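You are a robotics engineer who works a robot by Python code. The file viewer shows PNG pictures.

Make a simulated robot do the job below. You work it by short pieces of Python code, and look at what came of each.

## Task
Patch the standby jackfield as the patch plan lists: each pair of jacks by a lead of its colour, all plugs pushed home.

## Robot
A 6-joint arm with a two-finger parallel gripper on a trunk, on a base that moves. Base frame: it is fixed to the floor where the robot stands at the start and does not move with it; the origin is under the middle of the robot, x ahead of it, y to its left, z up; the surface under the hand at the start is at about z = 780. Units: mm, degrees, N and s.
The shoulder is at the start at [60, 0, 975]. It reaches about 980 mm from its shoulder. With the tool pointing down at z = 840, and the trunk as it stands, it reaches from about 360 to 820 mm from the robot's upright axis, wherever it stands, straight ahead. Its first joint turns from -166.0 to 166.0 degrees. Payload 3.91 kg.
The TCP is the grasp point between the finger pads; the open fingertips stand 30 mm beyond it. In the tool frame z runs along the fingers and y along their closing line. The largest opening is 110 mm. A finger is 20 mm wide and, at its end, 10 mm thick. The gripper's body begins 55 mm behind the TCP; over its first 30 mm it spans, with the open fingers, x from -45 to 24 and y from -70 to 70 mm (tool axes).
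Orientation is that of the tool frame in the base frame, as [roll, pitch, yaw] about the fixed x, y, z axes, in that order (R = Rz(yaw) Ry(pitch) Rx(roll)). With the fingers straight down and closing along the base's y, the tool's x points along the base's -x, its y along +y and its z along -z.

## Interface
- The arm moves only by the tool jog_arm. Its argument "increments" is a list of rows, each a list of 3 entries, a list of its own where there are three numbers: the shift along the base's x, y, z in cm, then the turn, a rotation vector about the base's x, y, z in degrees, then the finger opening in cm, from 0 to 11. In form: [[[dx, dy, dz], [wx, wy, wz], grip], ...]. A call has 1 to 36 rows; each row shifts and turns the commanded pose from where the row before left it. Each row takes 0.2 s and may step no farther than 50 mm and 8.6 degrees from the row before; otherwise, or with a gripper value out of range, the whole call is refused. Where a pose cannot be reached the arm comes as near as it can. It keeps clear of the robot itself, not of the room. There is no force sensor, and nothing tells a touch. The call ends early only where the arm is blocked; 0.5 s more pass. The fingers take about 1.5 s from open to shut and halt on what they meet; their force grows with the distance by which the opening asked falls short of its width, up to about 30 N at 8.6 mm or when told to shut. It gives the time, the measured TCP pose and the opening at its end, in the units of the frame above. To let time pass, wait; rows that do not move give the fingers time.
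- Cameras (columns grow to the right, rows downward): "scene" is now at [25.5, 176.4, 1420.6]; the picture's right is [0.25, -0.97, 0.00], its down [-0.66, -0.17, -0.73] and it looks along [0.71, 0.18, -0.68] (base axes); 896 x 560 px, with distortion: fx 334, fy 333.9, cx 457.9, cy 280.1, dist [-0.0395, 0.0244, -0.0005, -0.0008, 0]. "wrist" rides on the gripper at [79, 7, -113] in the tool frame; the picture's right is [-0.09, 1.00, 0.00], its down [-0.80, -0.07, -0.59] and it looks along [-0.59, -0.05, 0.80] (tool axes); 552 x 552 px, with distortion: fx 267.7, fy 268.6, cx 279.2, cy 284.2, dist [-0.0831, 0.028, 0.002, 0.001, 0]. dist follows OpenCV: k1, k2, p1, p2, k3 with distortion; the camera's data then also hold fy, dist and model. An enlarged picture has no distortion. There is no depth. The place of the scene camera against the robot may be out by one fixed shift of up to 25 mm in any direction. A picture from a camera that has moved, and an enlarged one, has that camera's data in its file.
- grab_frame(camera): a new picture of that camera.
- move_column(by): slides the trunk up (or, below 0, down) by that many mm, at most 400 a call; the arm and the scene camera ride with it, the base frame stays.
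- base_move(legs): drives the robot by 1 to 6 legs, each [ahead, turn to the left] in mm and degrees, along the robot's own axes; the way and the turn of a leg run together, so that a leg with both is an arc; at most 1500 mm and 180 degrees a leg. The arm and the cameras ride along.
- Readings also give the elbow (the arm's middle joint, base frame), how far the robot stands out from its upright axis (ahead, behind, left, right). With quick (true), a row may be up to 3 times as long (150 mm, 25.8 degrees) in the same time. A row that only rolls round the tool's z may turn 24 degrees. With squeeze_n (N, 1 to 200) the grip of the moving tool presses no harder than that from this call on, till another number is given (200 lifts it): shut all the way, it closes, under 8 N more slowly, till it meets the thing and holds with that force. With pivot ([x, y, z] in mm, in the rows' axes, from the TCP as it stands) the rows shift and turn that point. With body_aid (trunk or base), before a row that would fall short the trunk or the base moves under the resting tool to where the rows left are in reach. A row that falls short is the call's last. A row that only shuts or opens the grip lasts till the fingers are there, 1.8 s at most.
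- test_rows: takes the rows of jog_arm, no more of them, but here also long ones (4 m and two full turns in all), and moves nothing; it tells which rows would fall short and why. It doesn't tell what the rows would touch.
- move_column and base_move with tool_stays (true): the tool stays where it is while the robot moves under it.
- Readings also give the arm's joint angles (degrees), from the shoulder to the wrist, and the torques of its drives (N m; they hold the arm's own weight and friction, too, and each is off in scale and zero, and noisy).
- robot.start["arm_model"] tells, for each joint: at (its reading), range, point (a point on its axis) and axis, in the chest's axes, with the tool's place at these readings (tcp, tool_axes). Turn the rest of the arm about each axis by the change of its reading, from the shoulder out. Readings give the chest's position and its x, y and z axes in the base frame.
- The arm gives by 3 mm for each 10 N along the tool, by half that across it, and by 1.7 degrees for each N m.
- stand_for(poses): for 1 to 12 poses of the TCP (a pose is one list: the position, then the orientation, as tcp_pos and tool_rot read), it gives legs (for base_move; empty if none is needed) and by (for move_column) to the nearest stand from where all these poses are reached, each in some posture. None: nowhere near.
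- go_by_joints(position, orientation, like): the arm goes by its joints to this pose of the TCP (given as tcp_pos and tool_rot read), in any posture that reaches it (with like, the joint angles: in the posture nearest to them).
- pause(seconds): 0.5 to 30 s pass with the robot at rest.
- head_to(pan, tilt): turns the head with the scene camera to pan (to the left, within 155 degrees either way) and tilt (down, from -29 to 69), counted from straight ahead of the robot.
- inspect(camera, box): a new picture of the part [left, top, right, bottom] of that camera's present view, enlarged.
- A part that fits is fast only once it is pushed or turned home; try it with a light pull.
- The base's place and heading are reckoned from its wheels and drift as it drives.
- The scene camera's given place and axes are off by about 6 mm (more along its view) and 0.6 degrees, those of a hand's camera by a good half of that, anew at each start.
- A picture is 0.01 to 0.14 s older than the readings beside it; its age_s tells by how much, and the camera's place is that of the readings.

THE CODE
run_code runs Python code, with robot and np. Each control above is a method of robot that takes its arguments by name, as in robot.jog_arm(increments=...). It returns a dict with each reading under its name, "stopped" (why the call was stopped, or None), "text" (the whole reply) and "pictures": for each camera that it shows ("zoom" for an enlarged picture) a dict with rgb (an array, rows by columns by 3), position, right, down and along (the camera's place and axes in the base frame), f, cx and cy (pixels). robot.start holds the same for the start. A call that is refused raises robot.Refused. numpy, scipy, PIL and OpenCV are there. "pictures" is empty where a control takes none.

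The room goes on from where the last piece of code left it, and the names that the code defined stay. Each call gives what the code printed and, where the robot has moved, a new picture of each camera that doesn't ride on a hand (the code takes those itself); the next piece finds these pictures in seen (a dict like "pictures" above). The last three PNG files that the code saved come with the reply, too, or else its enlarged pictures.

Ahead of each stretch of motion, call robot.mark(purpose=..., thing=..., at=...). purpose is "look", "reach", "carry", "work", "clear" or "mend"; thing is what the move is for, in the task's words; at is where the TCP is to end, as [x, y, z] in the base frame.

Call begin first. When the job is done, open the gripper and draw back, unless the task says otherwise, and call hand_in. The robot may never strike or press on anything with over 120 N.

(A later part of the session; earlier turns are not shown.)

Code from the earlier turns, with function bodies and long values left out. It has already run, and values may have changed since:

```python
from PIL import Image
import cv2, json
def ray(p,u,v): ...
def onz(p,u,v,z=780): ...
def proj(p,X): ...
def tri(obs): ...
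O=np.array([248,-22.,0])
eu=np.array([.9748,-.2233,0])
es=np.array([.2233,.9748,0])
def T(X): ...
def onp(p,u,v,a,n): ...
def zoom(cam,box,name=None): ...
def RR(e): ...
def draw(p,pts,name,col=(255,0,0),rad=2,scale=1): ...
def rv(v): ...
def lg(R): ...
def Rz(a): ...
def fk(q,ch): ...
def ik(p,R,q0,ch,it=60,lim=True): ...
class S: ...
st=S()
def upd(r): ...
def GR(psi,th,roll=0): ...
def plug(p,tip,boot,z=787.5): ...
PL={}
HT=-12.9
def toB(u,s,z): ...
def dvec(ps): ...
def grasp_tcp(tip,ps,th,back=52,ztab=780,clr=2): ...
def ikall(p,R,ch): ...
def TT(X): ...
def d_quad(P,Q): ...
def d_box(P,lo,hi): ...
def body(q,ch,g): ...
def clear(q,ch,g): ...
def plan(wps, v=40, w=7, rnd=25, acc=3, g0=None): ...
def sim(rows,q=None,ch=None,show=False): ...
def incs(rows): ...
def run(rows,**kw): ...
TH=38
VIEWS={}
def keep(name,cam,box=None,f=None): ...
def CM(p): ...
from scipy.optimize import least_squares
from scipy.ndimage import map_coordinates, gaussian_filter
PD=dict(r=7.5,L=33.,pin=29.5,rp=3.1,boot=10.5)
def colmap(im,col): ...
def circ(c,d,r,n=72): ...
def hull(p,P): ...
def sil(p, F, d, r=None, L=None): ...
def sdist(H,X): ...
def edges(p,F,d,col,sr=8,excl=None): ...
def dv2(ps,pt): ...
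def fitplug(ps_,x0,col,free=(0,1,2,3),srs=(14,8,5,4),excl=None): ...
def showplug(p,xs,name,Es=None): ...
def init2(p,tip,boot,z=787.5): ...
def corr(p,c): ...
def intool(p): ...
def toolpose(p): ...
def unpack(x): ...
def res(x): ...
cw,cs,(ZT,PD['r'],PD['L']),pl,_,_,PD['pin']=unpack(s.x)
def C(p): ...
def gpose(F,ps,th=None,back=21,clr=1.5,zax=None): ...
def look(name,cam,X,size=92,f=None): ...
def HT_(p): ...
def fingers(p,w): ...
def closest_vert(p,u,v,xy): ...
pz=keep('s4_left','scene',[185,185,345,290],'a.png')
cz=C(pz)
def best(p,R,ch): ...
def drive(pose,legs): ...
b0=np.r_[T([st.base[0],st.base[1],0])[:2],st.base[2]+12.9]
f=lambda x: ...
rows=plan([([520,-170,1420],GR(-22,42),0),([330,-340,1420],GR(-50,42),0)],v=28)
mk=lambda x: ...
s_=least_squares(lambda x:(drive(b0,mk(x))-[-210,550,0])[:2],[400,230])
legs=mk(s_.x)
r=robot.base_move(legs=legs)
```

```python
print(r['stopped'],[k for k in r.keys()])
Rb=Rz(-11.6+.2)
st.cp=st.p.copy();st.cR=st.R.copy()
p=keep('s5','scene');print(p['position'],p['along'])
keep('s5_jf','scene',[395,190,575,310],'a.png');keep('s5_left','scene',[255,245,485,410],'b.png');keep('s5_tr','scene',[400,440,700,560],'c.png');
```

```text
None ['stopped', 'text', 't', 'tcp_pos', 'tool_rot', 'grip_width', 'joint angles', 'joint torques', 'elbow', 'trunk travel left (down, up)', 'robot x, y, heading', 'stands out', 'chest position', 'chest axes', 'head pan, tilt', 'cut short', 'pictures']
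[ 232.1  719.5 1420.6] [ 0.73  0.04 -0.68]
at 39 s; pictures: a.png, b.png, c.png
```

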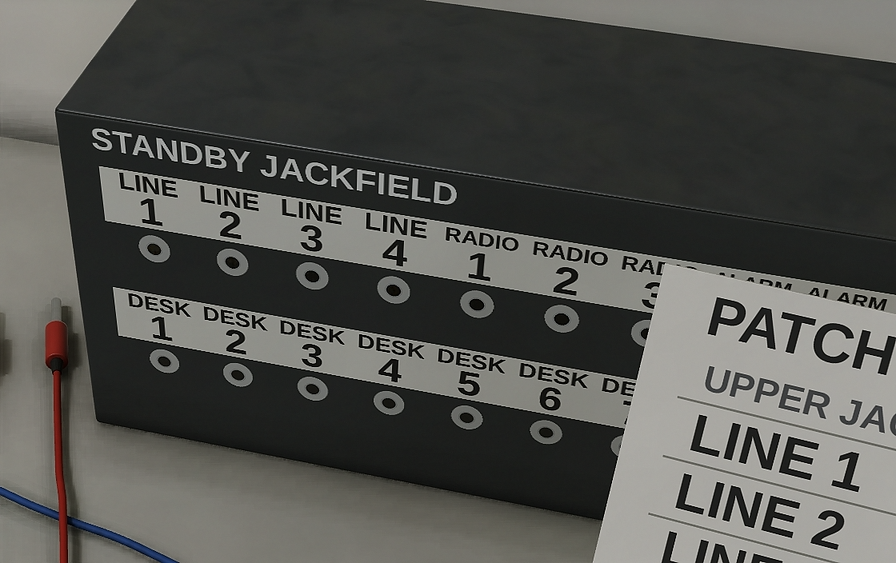

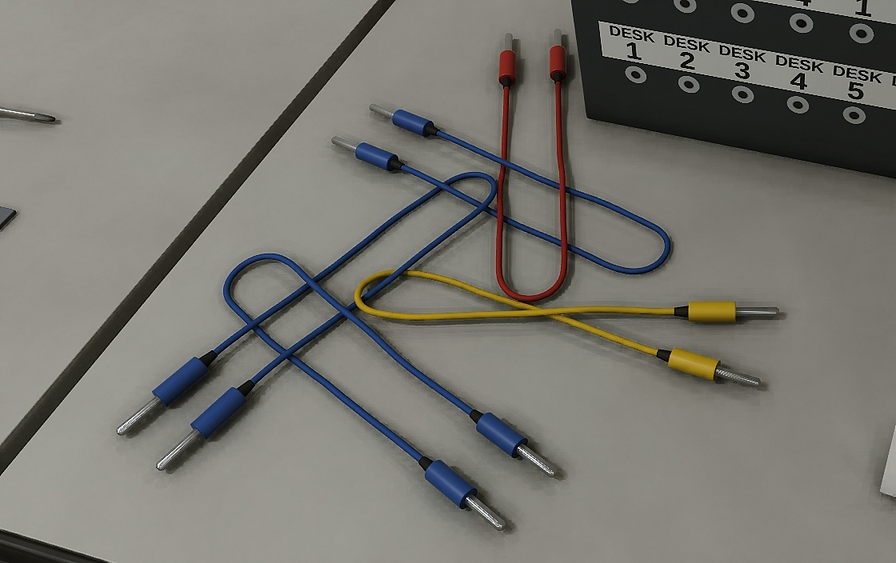

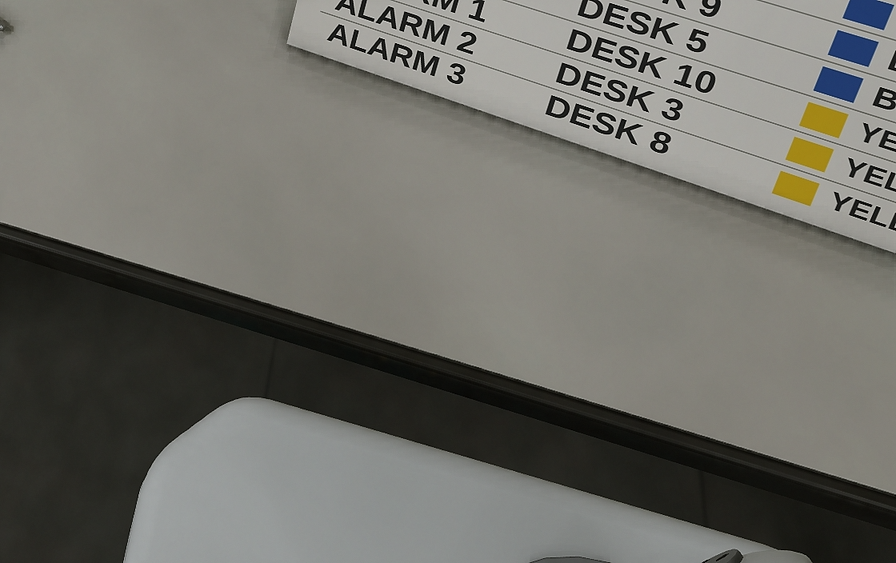

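```python
def ring(p,uv,rad,n=48,lo=.7,hi=1.35):
    g=gaussian_filter(p['rgb'].astype(float).mean(2),.8);c=np.array(uv,float)
    for it in range(2):
        pts=[]
        for a in np.arange(n)*2*np.pi/n:
            o=np.arange(rad*lo,rad*hi,.25);Q=c+o[:,None]*np.array([np.cos(a),np.sin(a)]);pf=map_coordinates(g,[Q[:,1],Q[:,0]],order=1);gr=-np.gradient(pf);i=np.argmax(gr)
            w=np.maximum(gr[max(0,i-6):i+7]-.4*gr[i],0)
            if gr[i]>1: pts.append(c+(w@o[max(0,i-6):i+7])/w.sum()*np.array([np.cos(a),np.sin(a)]))
        pts=np.array(pts,np.float32);el=cv2.fitEllipse(pts);c=np.array(el[0])
    return c,el[1],pts
pj=C(VIEWS['s5_jf'])
U0=[(154,249),(232,262),(312,276),(394,290),(477,304),(562,319)];L0=[(164,361),(238,374),(313,388),(389,403),(467,418),(546,432)]
RC={}
for row,LL in(('U',U0),('L',L0)):
    for i,uv in enumerate(LL): RC[row,i+1]=ring(pj,uv,14.5)
def jack(x,row,i): # x: L1 pos(3), yaw, pitch spacing, row gap
    return x[:3]-dvec(x[3]+90)*x[4]*(i-1)+np.array([0,0,x[5] if row=='U' else 0])
a=onz(pj,96,420,ZT);b=onz(pj,600,518,ZT);print(T(a),T(b),np.degrees(np.arctan2(*(a-b)[[1,0]]))-90)
def rs(x):
    return np.r_[np.concatenate([proj(pj,jack(x,*k))[0]-v[0] for k,v in RC.items()])/.3,((a+b)/2-x[:3])@dvec(x[3])/1.]
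s=least_squares(rs,np.r_[toB(437,1004,838),HT,44,80]);print(s.x,T(s.x[:3]),s.fun.round(1));JX=s.x.copy()
for k in(('U',1),('U',6),('L',1),('L',6)):
    print(k,RC[k][1],np.mean([np.linalg.norm(onp(pj,*q,JX[:3],dvec(JX[3]))-jack(JX,*k)) for q in RC[k][2]]))
sc=C(VIEWS['s5']);tr=C(VIEWS['s5_tr'])
print('edge',T(onz(tr,0,222,ZT)),T(onz(tr,895,490,ZT)),T(onz(sc,229,399,ZT)),'card',T(onz(tr,288,45,ZT)),T(onz(sc,732,468,ZT)),T(onz(sc,532,246,1051)),T(onz(sc,809,307,1051)))
print('trunk',T(onz(tr,260,398,810)),T(onz(tr,780,550,810)))
```

```text
[ 440.15 1031.2   781.77] [440.24 731.64 781.77] -12.884578510588028
[896.94 839.07 839.46 -12.97  43.26  78.86] [440.31 984.28 839.46] [-0.4 -0.1 -0.2 -0.  -0.   0.   0.1  0.1 -0.5  0.   0.4  0.1  0.3  0.1  0.3  0.1  0.4  0.   0.3 -0.  -0.6 -0.2  0.1 -0.  -0. ]
('U', 1) (24.42595863342285, 33.39054870605469) 8.73599621244189
('U', 6) (27.166988372802734, 34.674827575683594) 8.69140398803256
('L', 1) (21.402177810668945, 30.997440338134766) 8.67188012905229
('L', 6) (23.362958908081055, 32.37360763549805) 8.610826521928889
edge [ 14.8  885.9  781.77] [ 15.8  390.14 781.77] [  11.83 1257.92  781.77] card [176.33 737.09 781.77] [138.98 311.18 781.77] [ 321.24  723.09 1051.  ] [ 283.    307.02 1051.  ]
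trunk [-37.99 714.67 810.  ] [-32.07 463.52 810.  ]
at 39 s; pictures: none, as the robot has not moved
```

```python
keep('t1','scene',[300,300,385,355],'a.png');keep('t2','scene',[355,278,440,338],'b.png');keep('t3','scene',[720,380,896,550],'c.png');
```

```text
at 40 s; pictures: a.png, b.png, c.png
```

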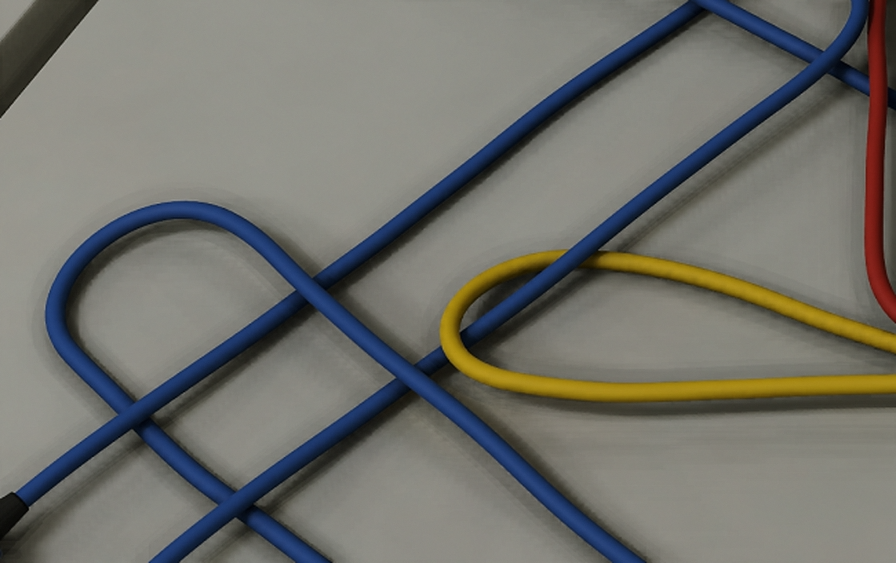

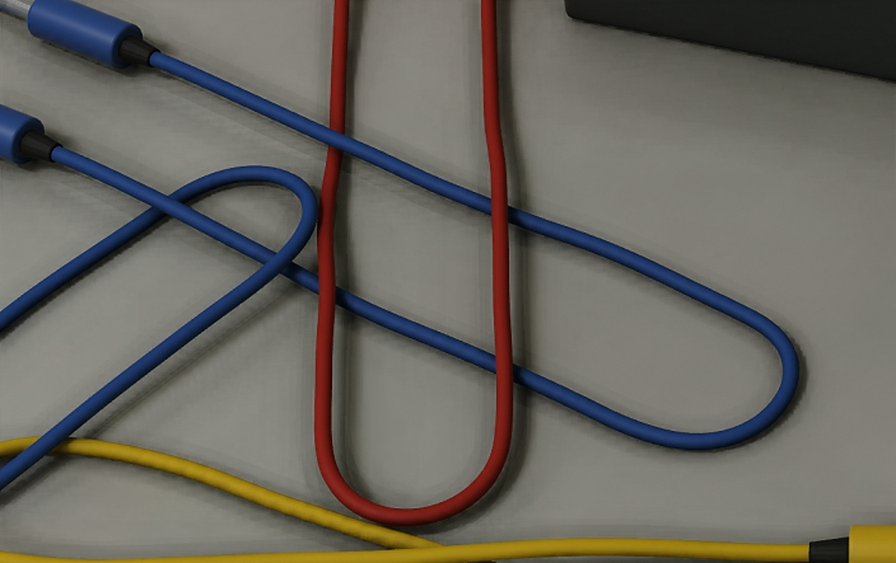

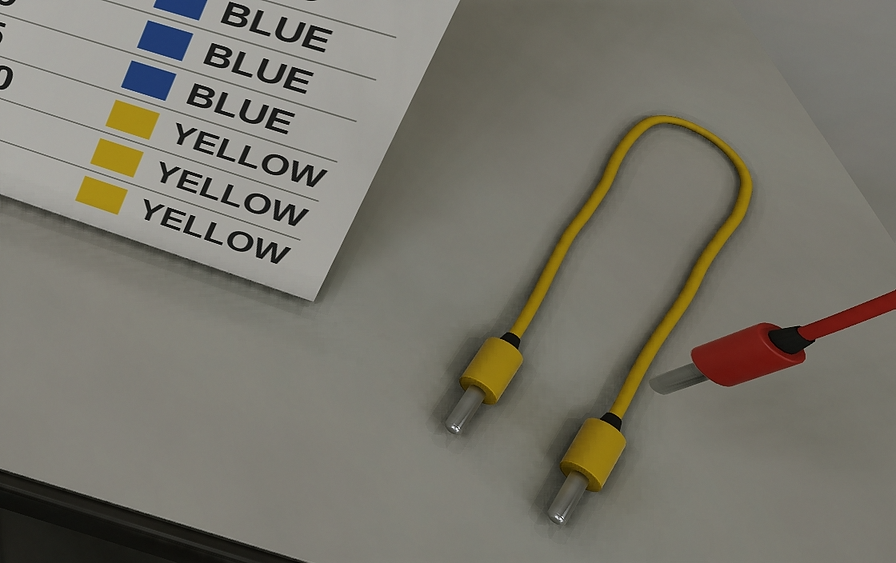

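```python
from PIL import ImageDraw
def top(u0=0,u1=560,s0=560,s1=1280,sc=1.5,name='a.png',z=None,cam='scene',marks=()):
    z=z or ZT+3;H=int((u1-u0)*sc);W=int((s1-s0)*sc)
    uu=u1-(np.arange(H)+.5)/sc;ss=s1-(np.arange(W)+.5)/sc;UU,SS=np.meshgrid(uu,ss,indexing='ij')
    P=O+UU.reshape(-1,1)*eu+SS.reshape(-1,1)*es+[0,0,z]
    full=keep('_f',cam);cf=C(full);uv=proj(cf,P);front=((P-cf['position'])@cf['along'])>20;uv[~front]=-99
    img=cv2.remap(full['rgb'],uv[:,0].reshape(H,W).astype(np.float32),uv[:,1].reshape(H,W).astype(np.float32),cv2.INTER_CUBIC)
    hh,ww=full['rgb'].shape[:2];ins=(uv[:,0]>0)&(uv[:,0]<ww)&(uv[:,1]>0)&(uv[:,1]<hh)
    a=uv[ins].min(0);b=uv[ins].max(0);tw,th=(280,176) if cam=='scene' else (190,190)
    nx=int(np.ceil((b[0]-a[0])/tw));ny=int(np.ceil((b[1]-a[1])/th));xs=np.linspace(a[0],b[0],nx+1);ys=np.linspace(a[1],b[1],ny+1)
    for i in range(nx):
        for j in range(ny):
            m0=(uv[:,0]>=xs[i]-1)&(uv[:,0]<=xs[i+1]+1)&(uv[:,1]>=ys[j]-1)&(uv[:,1]<=ys[j+1]+1)
            if m0.sum()<300: continue
            q=C(keep('_z',cam,[max(xs[i]-4,0),max(ys[j]-4,0),min(xs[i+1]+4,ww),min(ys[j+1]+4,hh)]));w=proj(q,P)
            m=(m0&(w[:,0]>1)&(w[:,0]<q['rgb'].shape[1]-2)&(w[:,1]>1)&(w[:,1]<q['rgb'].shape[0]-2)).reshape(H,W)
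            t=cv2.remap(q['rgb'],w[:,0].reshape(H,W).astype(np.float32),w[:,1].reshape(H,W).astype(np.float32),cv2.INTER_LINEAR);img[m]=t[m]
    im=Image.fromarray(img);d=ImageDraw.Draw(im,'RGBA')
    for u in range(int(np.ceil(u0/100))*100,int(u1)+1,100): y=(u1-u)*sc;d.line([0,y,W,y],fill=(0,255,255,60));d.text((2,y-11),'u%d'%u,fill=(0,255,0,255))
    for s_ in range(int(np.ceil(s0/100))*100,int(s1)+1,100): x=(s1-s_)*sc;d.line([x,0,x,H],fill=(0,255,255,60));d.text((x+2,H-12),'s%d'%s_,fill=(0,255,0,255))
    for u,s_ in marks: x=(s1-s_)*sc;y=(u1-u)*sc;d.ellipse([x-3,y-3,x+3,y+3],fill=(255,0,255,255))
    im.save(name);st.top=(u1,s1,sc);return im
def tp2(x,y): u1,s1,sc=st.top;return np.array([u1-y/sc,s1-x/sc])
top(marks=[(440,984-43.5*i) for i in range(10)]);
```

```text
at 40 s; pictures: a.png
```

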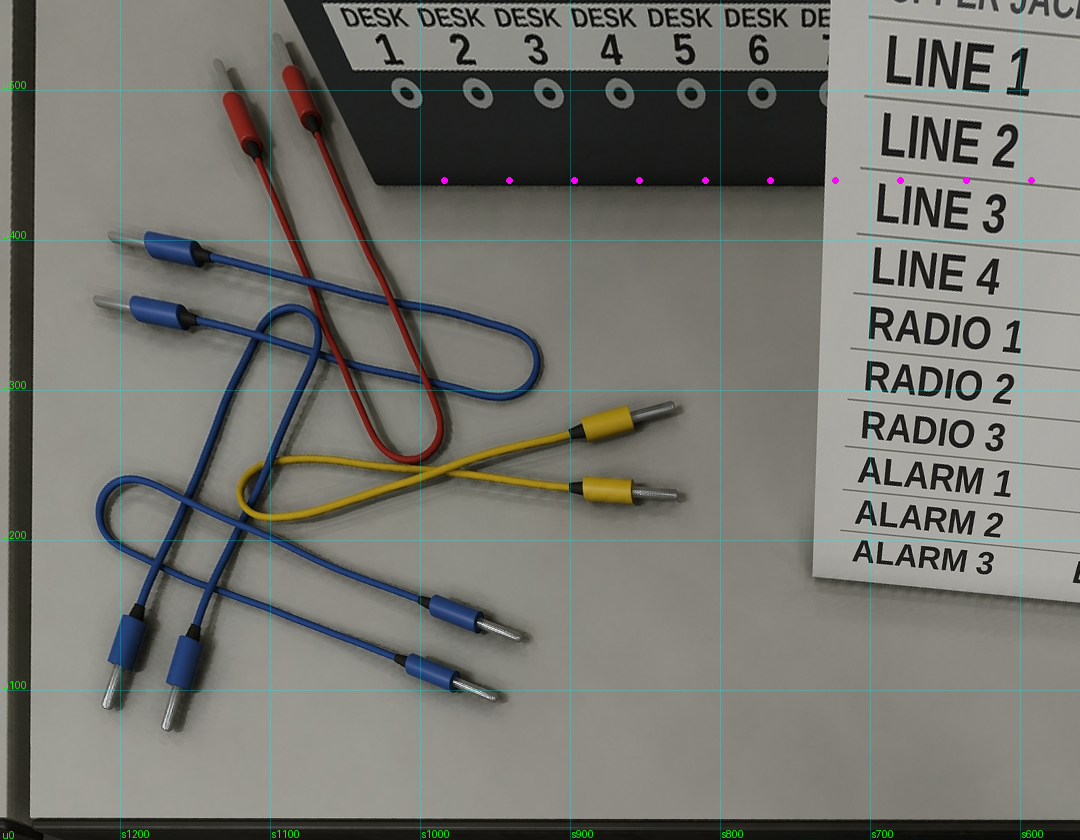

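```python
CARD=np.array([[139,311,782],[176,737,782],[321,723,1051],[283,307,1051.]]);CARD0=CARD.copy()
JF=[[440,546,780],[595,1031,997]]
def W(u,s_,z,yaw=0,th=TH,g=0,v=None):
    w=(toB(u,s_,z),GR(HT+yaw,th),g);return w+(v,) if v else w
wps=[W(150,400,1390,-20,42),W(140,555,1345,0,40,0,25),W(142,560,1312,0,40,0,18),W(145,630,1240,0,39,0,25),W(160,720,1148,0,38,0,28),W(200,800,1062,0,38,0,28),W(275,845,965,0,38,0,28)]
rows=plan(wps,v=34,rnd=15);sim(rows,show=True)
print(robot.test_rows(increments=incs(rows[:36]))['text'])
```

```text
[ 134.21  219.97 1418.17] [51.64 -9.54 73.82  2.12 73.59 -2.87] 0.0 [327.47 588.06 519.24 609.23 241.41 521.78]
[ 135.95  239.77 1415.07] [ 50.22 -11.61  76.21   3.23  73.36  -4.38] 0.0 [329.27 573.74 521.21 606.12 242.13 522.71]
[ 138.58  269.79 1410.37] [ 47.77 -14.55  79.49   4.7   73.19  -6.39] 0.0 [331.93 552.89 524.23 601.42 243.12 524.36]
[ 141.45  302.49 1405.26] [ 44.65 -17.47  82.63   5.98  73.16  -8.14] 0.0 [334.75 531.46 527.57 596.29 244.13 526.46]
[ 144.32  335.18 1400.15] [ 40.94 -20.11  85.4    6.85  73.19  -9.34] 0.0 [337.52 511.56 530.96 591.17 245.13 528.83]
[ 147.18  367.88 1395.02] [ 36.59 -22.45  87.84   7.26  73.19  -9.91] 0.0 [339.14 493.35 533.94 586.04 246.14 528.65]
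[ 149.09  397.68 1389.74] [ 32.01 -24.41  89.95   7.14  73.11  -9.78] 0.0 [334.66 478.34 528.49 580.74 247.1  526.66]
[ 148.57  421.3  1383.77] [ 27.95 -26.05  91.86   6.49  72.96  -9.  ] 0.0 [330.27 467.5  524.83 574.71 247.91 527.27]
[ 147.13  444.72 1377.03] [ 23.45 -27.62  93.79   5.43  72.76  -7.63] 0.0 [325.64 457.85 522.01 567.91 248.73 528.91]
[ 145.62  468.12 1370.24] [ 18.45 -29.01  95.58   4.03  72.51  -5.77] 0.0 [321.14 449.45 520.16 561.05 249.5  530.69]
[ 144.11  491.52 1363.44] [ 12.99 -30.17  97.23   2.34  72.21  -3.44] 0.0 [316.8  442.35 518.77 554.19 250.15 532.56]
[ 142.6   514.92 1356.64] [  7.15 -31.09  98.73   0.42  71.86  -0.71] 0.0 [312.61 436.62 517.44 547.33 250.62 534.51]
[ 141.2   537.6  1349.22] [  1.24 -31.78 100.23  -1.6   71.37   2.24] 0.0 [307.51 431.74 515.53 539.85 250.84 536.41]
[ 140.75  552.08 1338.5 ] [ -2.69 -32.4  102.29  -3.09  70.19   4.49] 0.0 [298.91 423.9  509.59 529.1  250.9  537.19]
[ 141.29  558.7  1324.31] [ -4.73 -33.09 104.99  -4.2   68.34   6.2 ] 0.0 [286.74 412.82 498.4  514.9  250.95 536.76]
[ 142.08  565.99 1308.81] [ -7.31 -33.69 107.82  -6.    66.42   9.01] 0.0 [273.59 400.74 485.6  499.38 250.91 536.  ]
[ 142.9   580.82 1290.76] [-12.51 -34.   110.85  -9.7   64.61  14.88] 0.0 [259.01 387.04 470.82 481.29 250.57 535.24]
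[ 143.63  597.78 1273.2 ] [-18.11 -33.89 113.55 -13.67  63.2   21.45] 0.0 [245.46 374.11 456.67 463.68 249.96 534.58]
[ 144.4   614.82 1255.68] [-23.27 -33.43 116.04 -17.32  61.94  27.83] 0.0 [232.48 361.59 442.78 446.12 249.21 533.88]
[ 145.73  631.88 1238.16] [-27.89 -32.57 118.29 -20.59  60.68  33.87] 0.0 [218.88 349.08 428.79 428.55 248.4  532.62]
[ 148.48  650.79 1218.81] [-32.26 -31.09 120.46 -23.77  59.12  40.06] 0.0 [203.44 334.79 412.77 409.16 247.54 529.94]
[ 151.63  669.76 1199.43] [-36.02 -29.19 122.35 -26.62  57.45  45.86] 0.0 [188.43 320.72 396.77 389.73 246.74 526.85]
[ 154.79  688.72 1180.04] [-39.29 -26.95 123.96 -29.23  55.72  51.37] 0.0 [174.31 307.27 381.1  370.31 245.99 523.75]
[ 158.13  707.65 1160.67] [-42.12 -24.37 125.27 -31.68  53.9   56.61] 0.0 [161.19 294.38 365.71 350.9  245.28 520.48]
[ 163.56  726.06 1141.47] [-44.22 -21.36 126.18 -33.99  51.78  61.36] 0.0 [147.7  280.48 349.27 331.68 244.6  515.08]
[ 171.88  743.78 1122.51] [-45.56 -17.92 126.64 -36.29  49.34  65.61] 0.0 [133.13 264.8  331.16 312.71 243.86 506.77]
[ 180.68  761.39 1103.59] [-46.66 -14.27 126.76 -38.7   46.97  69.79] 0.0 [118.17 249.43 313.01 293.79 242.93 497.97]
[ 189.5   778.97 1084.66] [-47.62 -10.48 126.57 -41.19  44.77  73.94] 0.0 [106.27 234.88 295.19 274.86 241.76 489.15]
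[ 199.2   795.5  1065.56] [-48.23  -6.6  126.11 -43.75  42.61  77.87] 0.0 [ 97.66 220.45 276.96 255.76 240.35 479.45]
[ 212.72  807.49 1045.7 ] [-47.82  -2.72 125.57 -46.36  40.01  81.06] 0.0 [ 88.73 203.34 255.48 235.91 238.66 465.93]
[ 228.29  817.04 1025.44] [-46.96   1.18 124.83 -49.18  37.35  84.05] 0.0 [ 82.95 185.68 232.47 215.65 236.62 450.36]
[ 243.97  826.45 1005.16] [-46.15   5.14 123.79 -52.21  35.01  87.19] 0.0 [ 81.8  169.68 209.94 195.36 234.2  434.68]
[259.43 835.72 985.17] [-45.42   9.07 122.48 -55.33  33.01  90.38] 0.0 [ 64.47 154.22 188.51 175.37 217.49 419.22]
[270.33 842.27 971.07] [-44.95  11.86 121.38 -57.55  31.78  92.64] 0.0 [ 55.76 143.32 174.01 161.27 203.39 408.32]
[275.03 845.08 965.  ] [-44.75  13.05 120.87 -58.5   31.3   93.6 ] 0.0 [ 53.36 138.62 167.97 155.2  197.32 403.62]
rows 35 ikerr 0.0 maxdq [5.91 3.96 3.27 3.97 2.66 6.57] lim [111.7   50.    20.24 105.5   41.3   78.4 ] min|j6| 31.3
  end q [-44.75  13.05 120.87 -58.5   31.3   93.6 ]  clear card,jf_f,jf_b,tab_f,tab_b,wall [ 53.36 138.62 167.97 155.2  197.32 403.62]
would fall short: row 6, 7, 8, 9, 10, 11, 12, 13, 14, 15, 16, 17, 18, 19, 20, 21, 22, 23, 24, 25, 26, 27, 28, 29, 30, 31, 32, 33, 34, 35 (row 6: the arm would meet the robot's body; short by 15.0 mm and 2.0 degrees; another posture of the arm reaches the last pose; with body_aid the robot looks for a place from which the rows are in reach)
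at 40 s; pictures: scene
```

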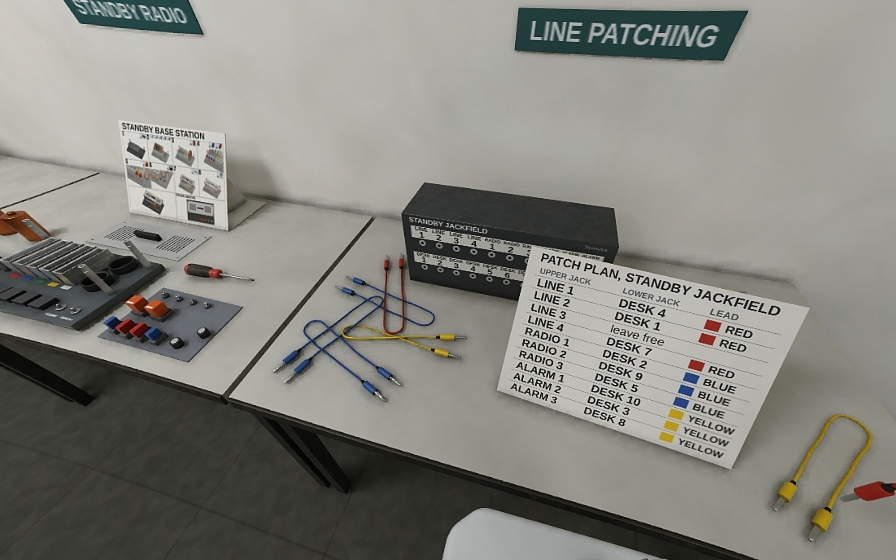

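```python
def test(rows):
    I=incs(rows)
    if len(I)>36:
        k=int(np.ceil(len(rows)/36));I=incs(rows[k-1::k]+([rows[-1]] if len(rows)%k else []))
    t=robot.test_rows(increments=I)['text'];print(t[:40],'...',t[t.find('('):] if '(' in t else '');return 'every row' in t
for th,yaw in((8,-25),(15,-45),(0,-20)):
    wps=[W(160,380,1385,-40,th+5),W(145,575,1335,yaw,th,0,25),W(146,580,1305,yaw,th,0,18),W(148,650,1232,yaw*.8,th+5,0,25),W(165,735,1145,yaw*.5,th+15,0,28),W(205,808,1060,-5,33,0,28),W(275,845,965,0,38,0,28)]
    rows=plan(wps,v=34,rnd=15);sim(rows);ok=test(rows)
    if ok: break
```

```text
rows 35 ikerr 0.0 maxdq [4.82 3.55 3.68 5.22 6.28 4.24] lim [111.7   65.65  25.24 105.5    9.76  78.4 ] min|j6| 31.3
  end q [-44.75  13.05 120.87 -58.5   31.3   93.6 ]  clear card,jf_f,jf_b,tab_f,tab_b,wall [ 53.36 138.62 167.97 155.2  197.32 403.62]
every row is in reach ...
at 40 s; pictures: scene
```

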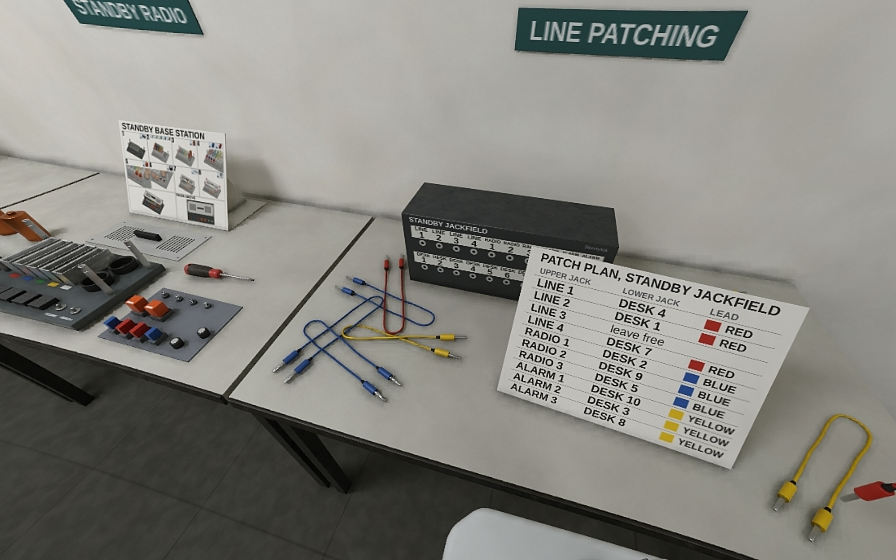

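```python
wps=[W(170,380,1380,-40,14),W(165,548,1322,-25,8,0,24),W(165,553,1285,-25,8,0,18),W(165,625,1212,-20,13,0,25),W(175,720,1130,-12,23,0,28),W(210,808,1050,-5,33,0,28),W(278,848,962,0,38,0,28)]
rows=plan(wps,v=32,rnd=15);sim(rows)
if test(rows):
    robot.mark(purpose='carry',thing='red lead to DESK 4',at=toB(408,854,863).tolist())
    r=run(rows)
keep('w6','wrist',None,'b.png');top(0,460,480,1100);
```

```text
rows 35 ikerr 0.0 maxdq [4.67 3.6  3.73 5.24 5.54 4.65] lim [111.7   66.08  25.12 105.16  11.85  78.01] min|j6| 31.2
  end q [-44.74  13.84 120.32 -58.84  31.17  93.99]  clear card,jf_f,jf_b,tab_f,tab_b,wall [ 53.55 135.62 164.37 152.2  194.32 400.62]
every row is in reach ... 
t 47.3 tcp [707.7 741.6 961.8] err [-0.65 -0.95 -0.2 ] [-0.13, 0.13, -0.02] w 12.2 q [-44.5  13.8 120.4 -58.8  31.2  93.8] chz 974.6
at 48 s; pictures: scene, b.png, a.png
```

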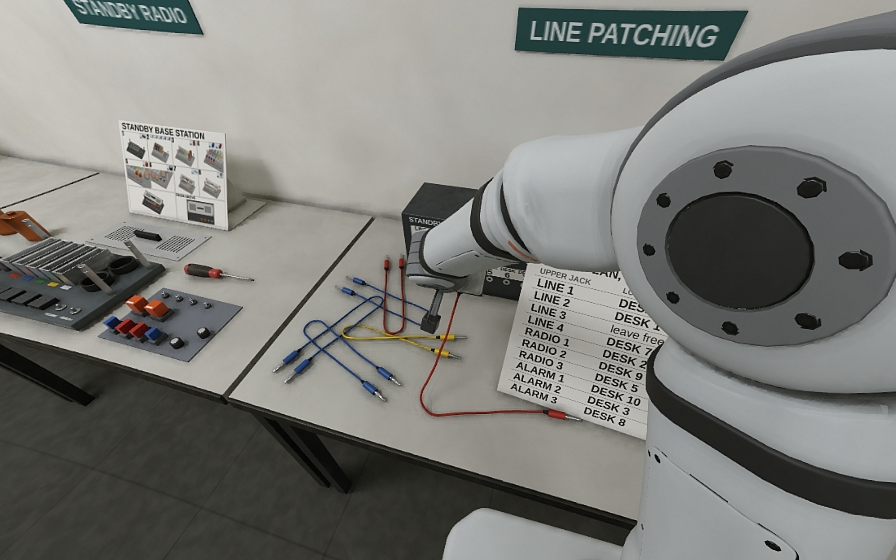

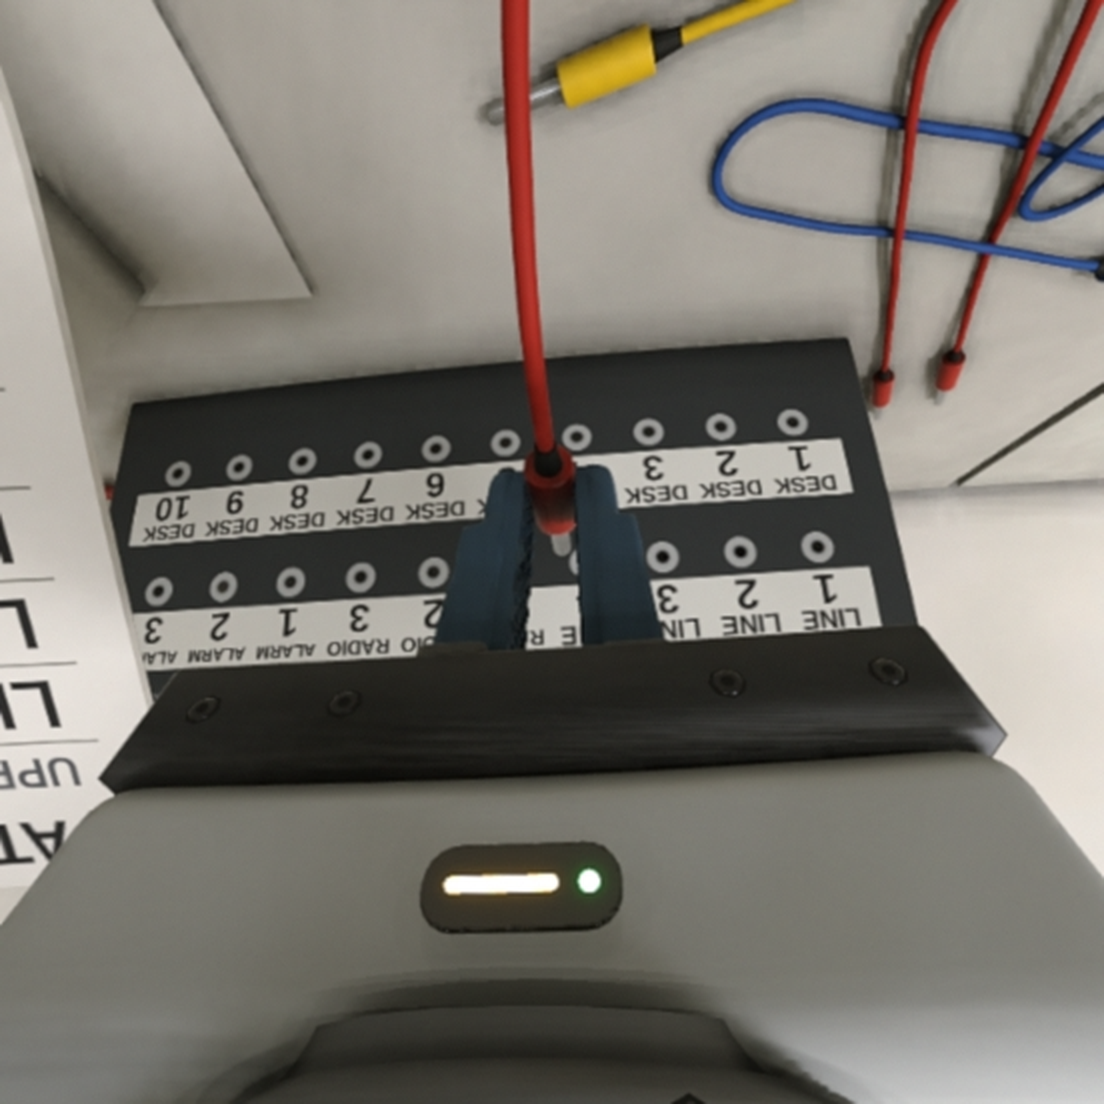

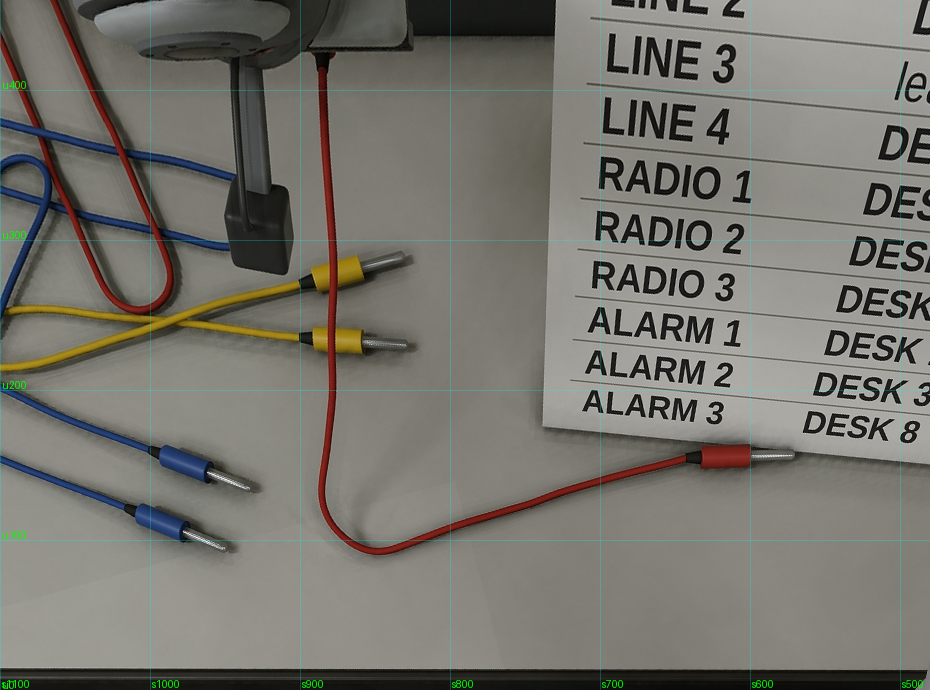

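```python
RO=[]   # ring observations: (view, key, uv)
def ring2(p,X,n_,rr=8.7,excl=(),sr=None,hole=False):
    # edge points of a ring's outer rim, starting from predicted centre X; returns image of the centre
    g=gaussian_filter(p['rgb'].astype(float).mean(2),.8);X=np.array(X,float);a=np.cross(n_,[0,0,1.]);b=np.array([0,0,1.])
    rp=rr*p['f']/np.linalg.norm(X-p['position']);x=np.zeros(3)
    for sr in(.55*rp,.25*rp,.15*rp):
        c=X+x[0]*a+x[1]*b;Q=proj(p,circ(c,n_,rr+x[2],64));c0=proj(p,c)[0];E=[]
        ok=np.ones(64,bool)
        for e in excl: ok&=sdist(e,Q)>3+sr*.3
        for q in Q[ok]:
            nn=(q-c0)/np.linalg.norm(q-c0);o=np.arange(-sr,sr,.25);Y=q+o[:,None]*nn
            if Y.min()<1 or Y[:,0].max()>g.shape[1]-2 or Y[:,1].max()>g.shape[0]-2: continue
            pf=map_coordinates(g,[Y[:,1],Y[:,0]],order=1);gr=-np.gradient(pf);i=np.argmax(gr)
            if pf[:i+1].max()-pf[i:].min()>30 and 1<i<len(o)-2:
                w=np.maximum(gr[max(0,i-6):i+7]-.4*gr[i],0);E.append(q+nn*(w@o[max(0,i-6):i+7])/w.sum())
        if len(E)<24: return None
        P=np.array([onp(p,*e,X,n_) for e in E])-X;P=np.stack([P@a,P@b],1)
        s=least_squares(lambda y:np.r_[np.linalg.norm(P-y[:2],axis=1)-rr-y[2],y[2]*.5],x,loss='cauchy',f_scale=.15);x=s.x
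    return proj(p,X+x[0]*a+x[1]*b)[0],rr+x[2],np.mean(np.abs(s.fun[:-1])<.25)*len(E)/64,x
def handmask(p,w=None):
    w=w or st.w;q=HT_(p);F_=np.array([-9.9,0,38.65]);d_=np.array([-.788,0,.616])
    return [hull(q,np.array([[x,sy*y,z] for x in(-10,10) for y,z in((w/2,30),(w/2+12,30),(w/2,-50),(w/2+22,-50),(w/2+18,8))])) for sy in(-1,1)]+[hull(q,np.vstack([circ(F_,d_,7),circ(F_-d_*70,d_,7),circ(F_+30*d_,d_,3.5)])),hull(q,np.array([[x,y,z] for x in(-20,18) for y in(-70,70) for z in(-55,-70)]))]
def rings(p,keys=None,minq=.6,add=True,tag=None):
    q=C(p);ex=handmask(p) if p['cam']=='wrist' else ();out={}
    for row in'LU':
        for i in range(1,11):
            if keys and (row,i) not in keys: continue
            X=jack(JX,row,i);uv=proj(q,X)[0]
            if uv.min()<0 or uv[0]>p['rgb'].shape[1] or uv[1]>p['rgb'].shape[0]: continue
            o=ring2(q,X,dvec(JX[3]),excl=ex)
            if o and o[2]>minq:
                out[row,i]=o
                if add: RO.append((p,(row,i),o[0],tag))
    return out
pa_=keep('w6a','wrist',[60,170,240,330],'a.png');pb_=keep('w6b','wrist',[240,170,430,320],'b.png')
for p in(pa_,pb_):
    for k,o in rings(p,tag='w6').items(): print(k,round(o[1],2),round(o[2],2),o[3])
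```

```text
('L', 6) 8.79 1.0 [ 0.89 -1.66  0.09]
('L', 7) 8.79 1.0 [ 1.61 -1.88  0.09]
('L', 8) 8.86 1.0 [ 2.24 -2.11  0.16]
('L', 9) 8.8 1.0 [ 2.9  -2.34  0.1 ]
('L', 10) 8.87 1.0 [ 3.59 -2.56  0.17]
('U', 7) 8.85 1.0 [ 1.83 -1.19  0.15]
('U', 8) 8.92 1.0 [ 2.45 -1.39  0.22]
('U', 9) 8.86 1.0 [ 3.1  -1.58  0.16]
('U', 10) 8.93 1.0 [ 3.76 -1.78  0.23]
('L', 1) 8.83 1.0 [-1.68 -0.51  0.13]
('L', 2) 8.76 1.0 [-1.23 -0.73  0.06]
('L', 3) 8.84 1.0 [-0.74 -0.95  0.14]
('L', 5) 8.8 0.62 [ 0.4  -1.42  0.1 ]
('U', 1) 8.88 1.0 [-1.32  0.01  0.18]
('U', 2) 8.82 1.0 [-0.89 -0.18  0.12]
at 48 s; pictures: a.png, b.png
```

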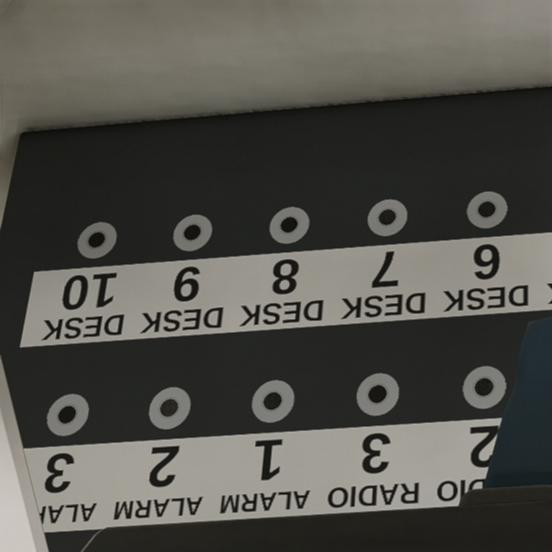

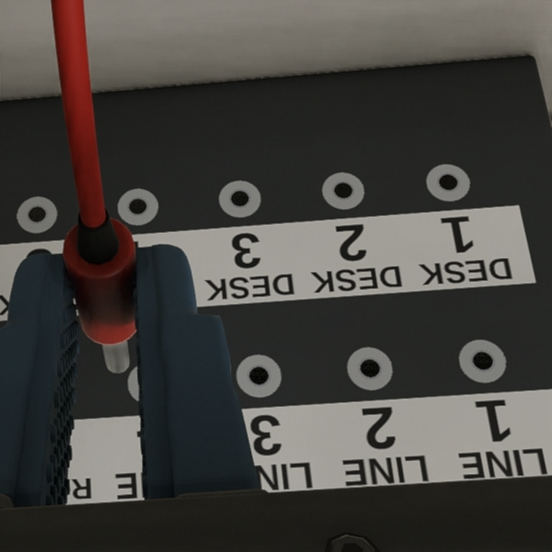

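```python
GRID=[44.,80.]
def pnp(tag):
    # correction (shift, rot about jack L5) of the panel so that it matches this stop's pictures
    ob=[o for o in RO if o[3]==tag];c=jack(JX,'L',5)
    def rs(x): return np.r_[np.concatenate([(proj(C(p),c+x[:3]+rv(np.radians(x[3:]))@(jack(JX,*k)-c))[0]-uv)*1000/p['f']/.3 for p,k,uv,_ in ob]),x[:3]/8,x[3:]/.4]
    s=least_squares(rs,np.zeros(6),loss='soft_l1');x=s.x
    return (lambda k:c+x[:3]+rv(np.radians(x[3:]))@(jack(JX,*k)-c)),x,np.sqrt(np.mean(s.fun[:-6]**2)),len(ob)
JX[4:6]=GRID
for it in range(3):
    f,x,e,n=pnp('w6');print(x,e,n);JX[:3]=f(('L',1))+[0,0,f(('L',5))[2]-f(('L',1))[2]];JX[3]+=x[5]
print(JX,T(JX[:3]))
FN=np.array([-9.89,0,38.65]);DN=np.array([-.788,0,.6157])
def ipose(key,off,Fh=FN,J=None,R=None):
    # tool pose with the pin's tip `off` mm in front of the panel (off=-pin: home)
    R=GR(JX[3],TH) if R is None else R;X=jack(JX,*key) if J is None else J
    return X-dvec(JX[3])*(off+PD['pin'])-R@Fh,R
p_,R_=ipose(('L',4),40)
rows=plan([(p_+[0,0,25]-dvec(HT)*18,R_,0),(p_,R_,0)],v=25,rnd=12);sim(rows)
r=run(rows)
def stop(tag,key,f=True):
    X=jack(JX,*key);a=dvec(JX[3]+90)
    ps=[look(tag+'c','wrist',st.p+st.R@(FN+DN*10),92,'a.png' if f else None),look(tag+'l','wrist',X+a*88,150),look(tag+'r','wrist',X-a*88,150)]
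    for p in ps: rings(p,tag=tag)
    return ps
ps=stop('w7',('L',4));Image.fromarray(np.hstack([ps[2]['rgb'],ps[1]['rgb']])).save('b.png')
f,x,e,n=pnp('w7');print(x,e,n,[o[1] for o in RO if o[3]=='w7'],T(f(('L',4))))
```

```text
[ 1.88  2.06 -2.25  0.21 -0.06 -0.14] 0.6326558837052498 15
[ 0.    0.   -0.    0.21 -0.06 -0.  ] 0.6327158820444234 15
[ 0.    0.   -0.    0.21 -0.06 -0.  ] 0.6327167201945779 15
[899.24 841.03 837.22 -13.11  44.    80.  ] [442.11 986.71 837.22]
rows 8 ikerr 0.0 maxdq [0.83 3.02 1.04 4.04 1.31 3.86] lim [119.48  88.46  26.6   84.5   83.8   58.63] min|j6| 24.5
  end q [-40.02  29.54 115.39 -79.5   24.51 113.37]  clear card,jf_f,jf_b,tab_f,tab_b,wall [ 48.84  74.16  98.69  51.76  93.9  339.16]
t 49.5 tcp [771.7 734.1 861.9] err [ 1.89 -1.54  0.32] [-0.21, 0.15, 0.12] w 12.0 q [-39.7  29.6 115.4 -79.6  24.3 113.1] chz 974.6
[-1.4   1.74  0.74  0.13 -0.03  0.  ] 0.22295220246009317 4 [('L', 1), ('L', 2), ('L', 6), ('L', 7)] [439.89 856.09 838.06]
at 50 s; pictures: scene, a.png, b.png
```

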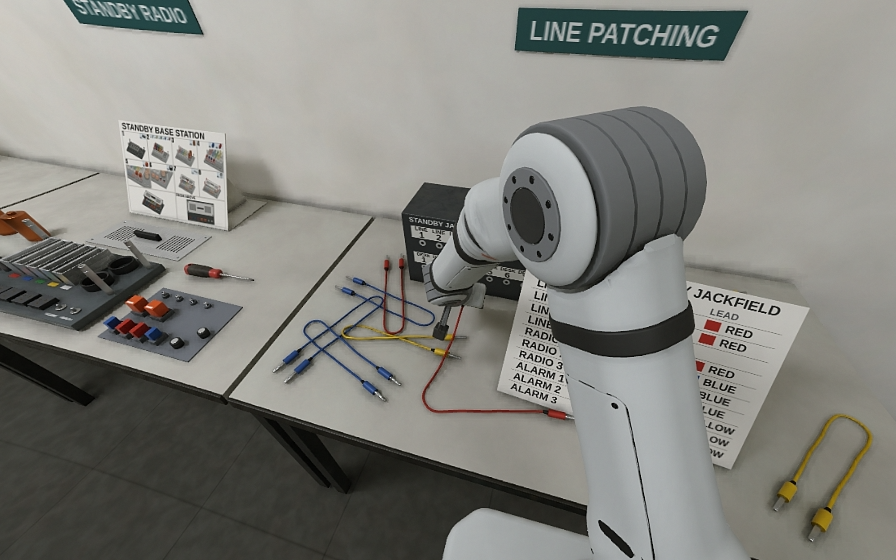

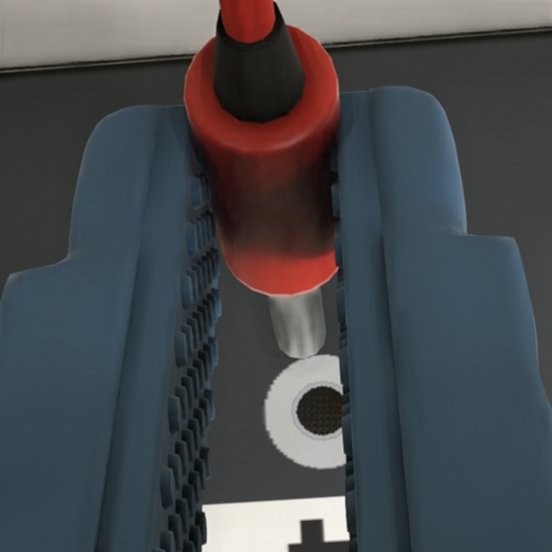

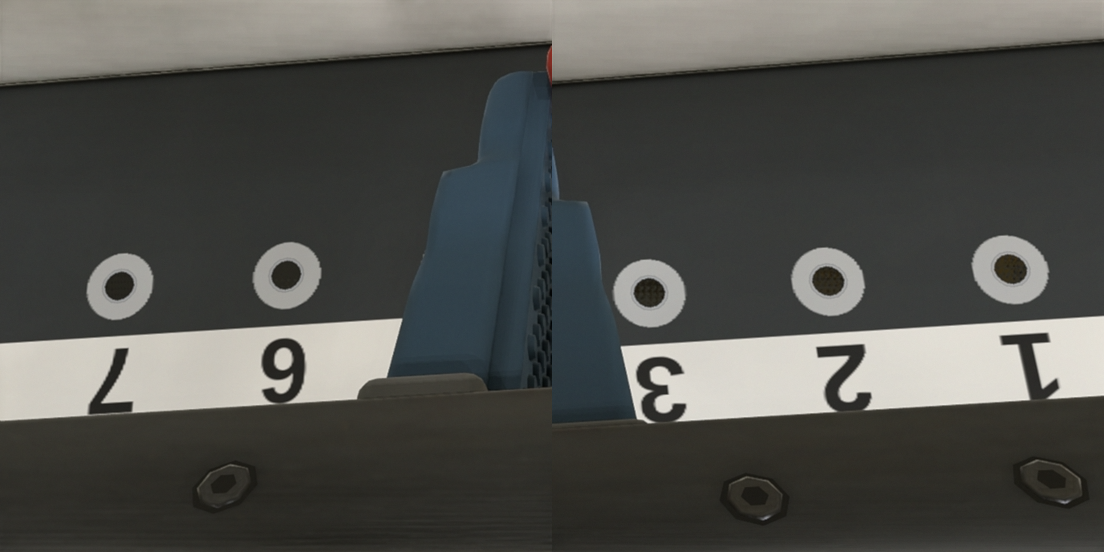

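```python
PD['rp']=3.15
def sph(c,r,o):
    v=c-o;return circ(c,v/np.linalg.norm(v),r,48)
def hmodel(q,x):
    F_=x[:3];d=rv(np.radians([0,x[3],0]))@(DN+np.array([0,np.radians(x[4]),0]));d/=np.linalg.norm(d)
    return sil(q,F_,d),hull(q,np.vstack([circ(F_,d,PD['rp']),sph(F_+d*(PD['pin']-PD['rp']),PD['rp'],q['position'])])),d
def samp(H,n):
    Hc=np.vstack([H,H[:1]]);s=np.r_[0,np.cumsum(np.linalg.norm(np.diff(Hc,axis=0),axis=1))]
    t=np.linspace(0,s[-1],n,endpoint=False);X=np.stack([np.interp(t,s,Hc[:,0]),np.interp(t,s,Hc[:,1])],1)
    tg=np.roll(X,-1,0)-np.roll(X,1,0);nn=np.stack([tg[:,1],-tg[:,0]],1);return X,nn/np.linalg.norm(nn,axis=1)[:,None]
def edge1(chs,X,N,sr,thr):
    o=np.arange(-sr,sr+.01,.25);out=[]
    for x,nn in zip(X,N):
        Q=x+o[:,None]*nn;g=np.sqrt(sum(np.gradient(map_coordinates(c,[Q[:,1],Q[:,0]],order=1,mode='nearest'))**2 for c in chs));i=np.argmax(g)
        if g[i]>thr and 1<i<len(o)-2:
            w=np.maximum(g[max(0,i-6):i+7]-.5*g[i],0);out.append(x+nn*(w@o[max(0,i-6):i+7])/w.sum())
    return np.array(out).reshape(-1,2)
def inhand(p,x0=None,name='a.png',extra=None,prior=None):
    q=HT_(p);pr=np.r_[FN,0,0] if prior is None else prior;x=pr.copy() if x0 is None else np.array(x0,float)
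    chs=[gaussian_filter(p['rgb'][...,k].astype(float),1.) for k in range(3)]
    for sr in(12,7,4,3):
        Hb,Hp,d=hmodel(q,x);B=x[:3]-d*PD['L']
        X,N=samp(Hb,140);boot=hull(q,np.vstack([circ(B,d,4.5),circ(B-d*25,d,3.5)]))
        ok=(sdist(boot,X)>4)&(np.abs(N[:,1])>.45);Eb=edge1(chs,X[ok],N[ok],sr,.6)
        X,N=samp(Hp,110);ok=sdist(Hb,X)>sr*.5+3;Ep=edge1(chs,X[ok],N[ok],sr,.6)
        def rs(y):
            Hb,Hp,_=hmodel(q,y);return np.r_[sdist(Hb,Eb)/2,sdist(Hp,Ep)/2,(y-pr)/[1.2,.6,1.2,2,1.]]
        s=least_squares(rs,x,loss='cauchy',f_scale=.7 if sr<8 else 2);x=s.x
    Hb,Hp,d=hmodel(q,x);im=p['rgb'].copy()
    for H in(Hb,Hp): cv2.polylines(im,[np.round(H*16).astype(np.int32)],True,(0,255,0),1,cv2.LINE_AA,4)
    for e in np.vstack([Eb,Ep]): cv2.circle(im,tuple(np.round(e).astype(int)),1,(255,0,255),-1)
    if extra is not None:
        for H in extra: cv2.polylines(im,[np.round(H*16).astype(np.int32)],True,(0,255,255),1,cv2.LINE_AA,4)
    if name: Image.fromarray(im).save(name)
    return x,d,im
def offset(p,J,x,d):
    # tip of the pin relative to the jack: (ahead, left, up) and direction errors
    tp,tR=toolpose(p);tip=tp+tR@(x[:3]+d*PD['pin']);n=dvec(JX[3]);a=dvec(JX[3]+90);e=tip-J;D=tR@d
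    return np.array([e@n,e@a,e[2]]),np.degrees([D@a,D[2]])
J=f(('L',4));xh,dh,_=inhand(ps[0],extra=[proj(C(ps[0]),circ(J,dvec(JX[3]),rr)) for rr in(8.9,3.7)]);print(xh,offset(ps[0],J,xh,dh))
x3,d3,_=inhand(VIEWS['w3_red'],name='b.png');print(x3)
x4,d4,_=inhand(VIEWS['w4'],name='c.png');print(x4)
```

```text
[-3.73  0.56 27.22  1.03 -0.62] (array([-49.7 ,  -0.77,   2.55]), array([-0.48, -1.17]))
[-9.37  0.15 37.76  0.53  0.04]
[-8.91  0.14 37.16  0.52  0.02]
at 50 s; pictures: a.png, b.png, c.png
```

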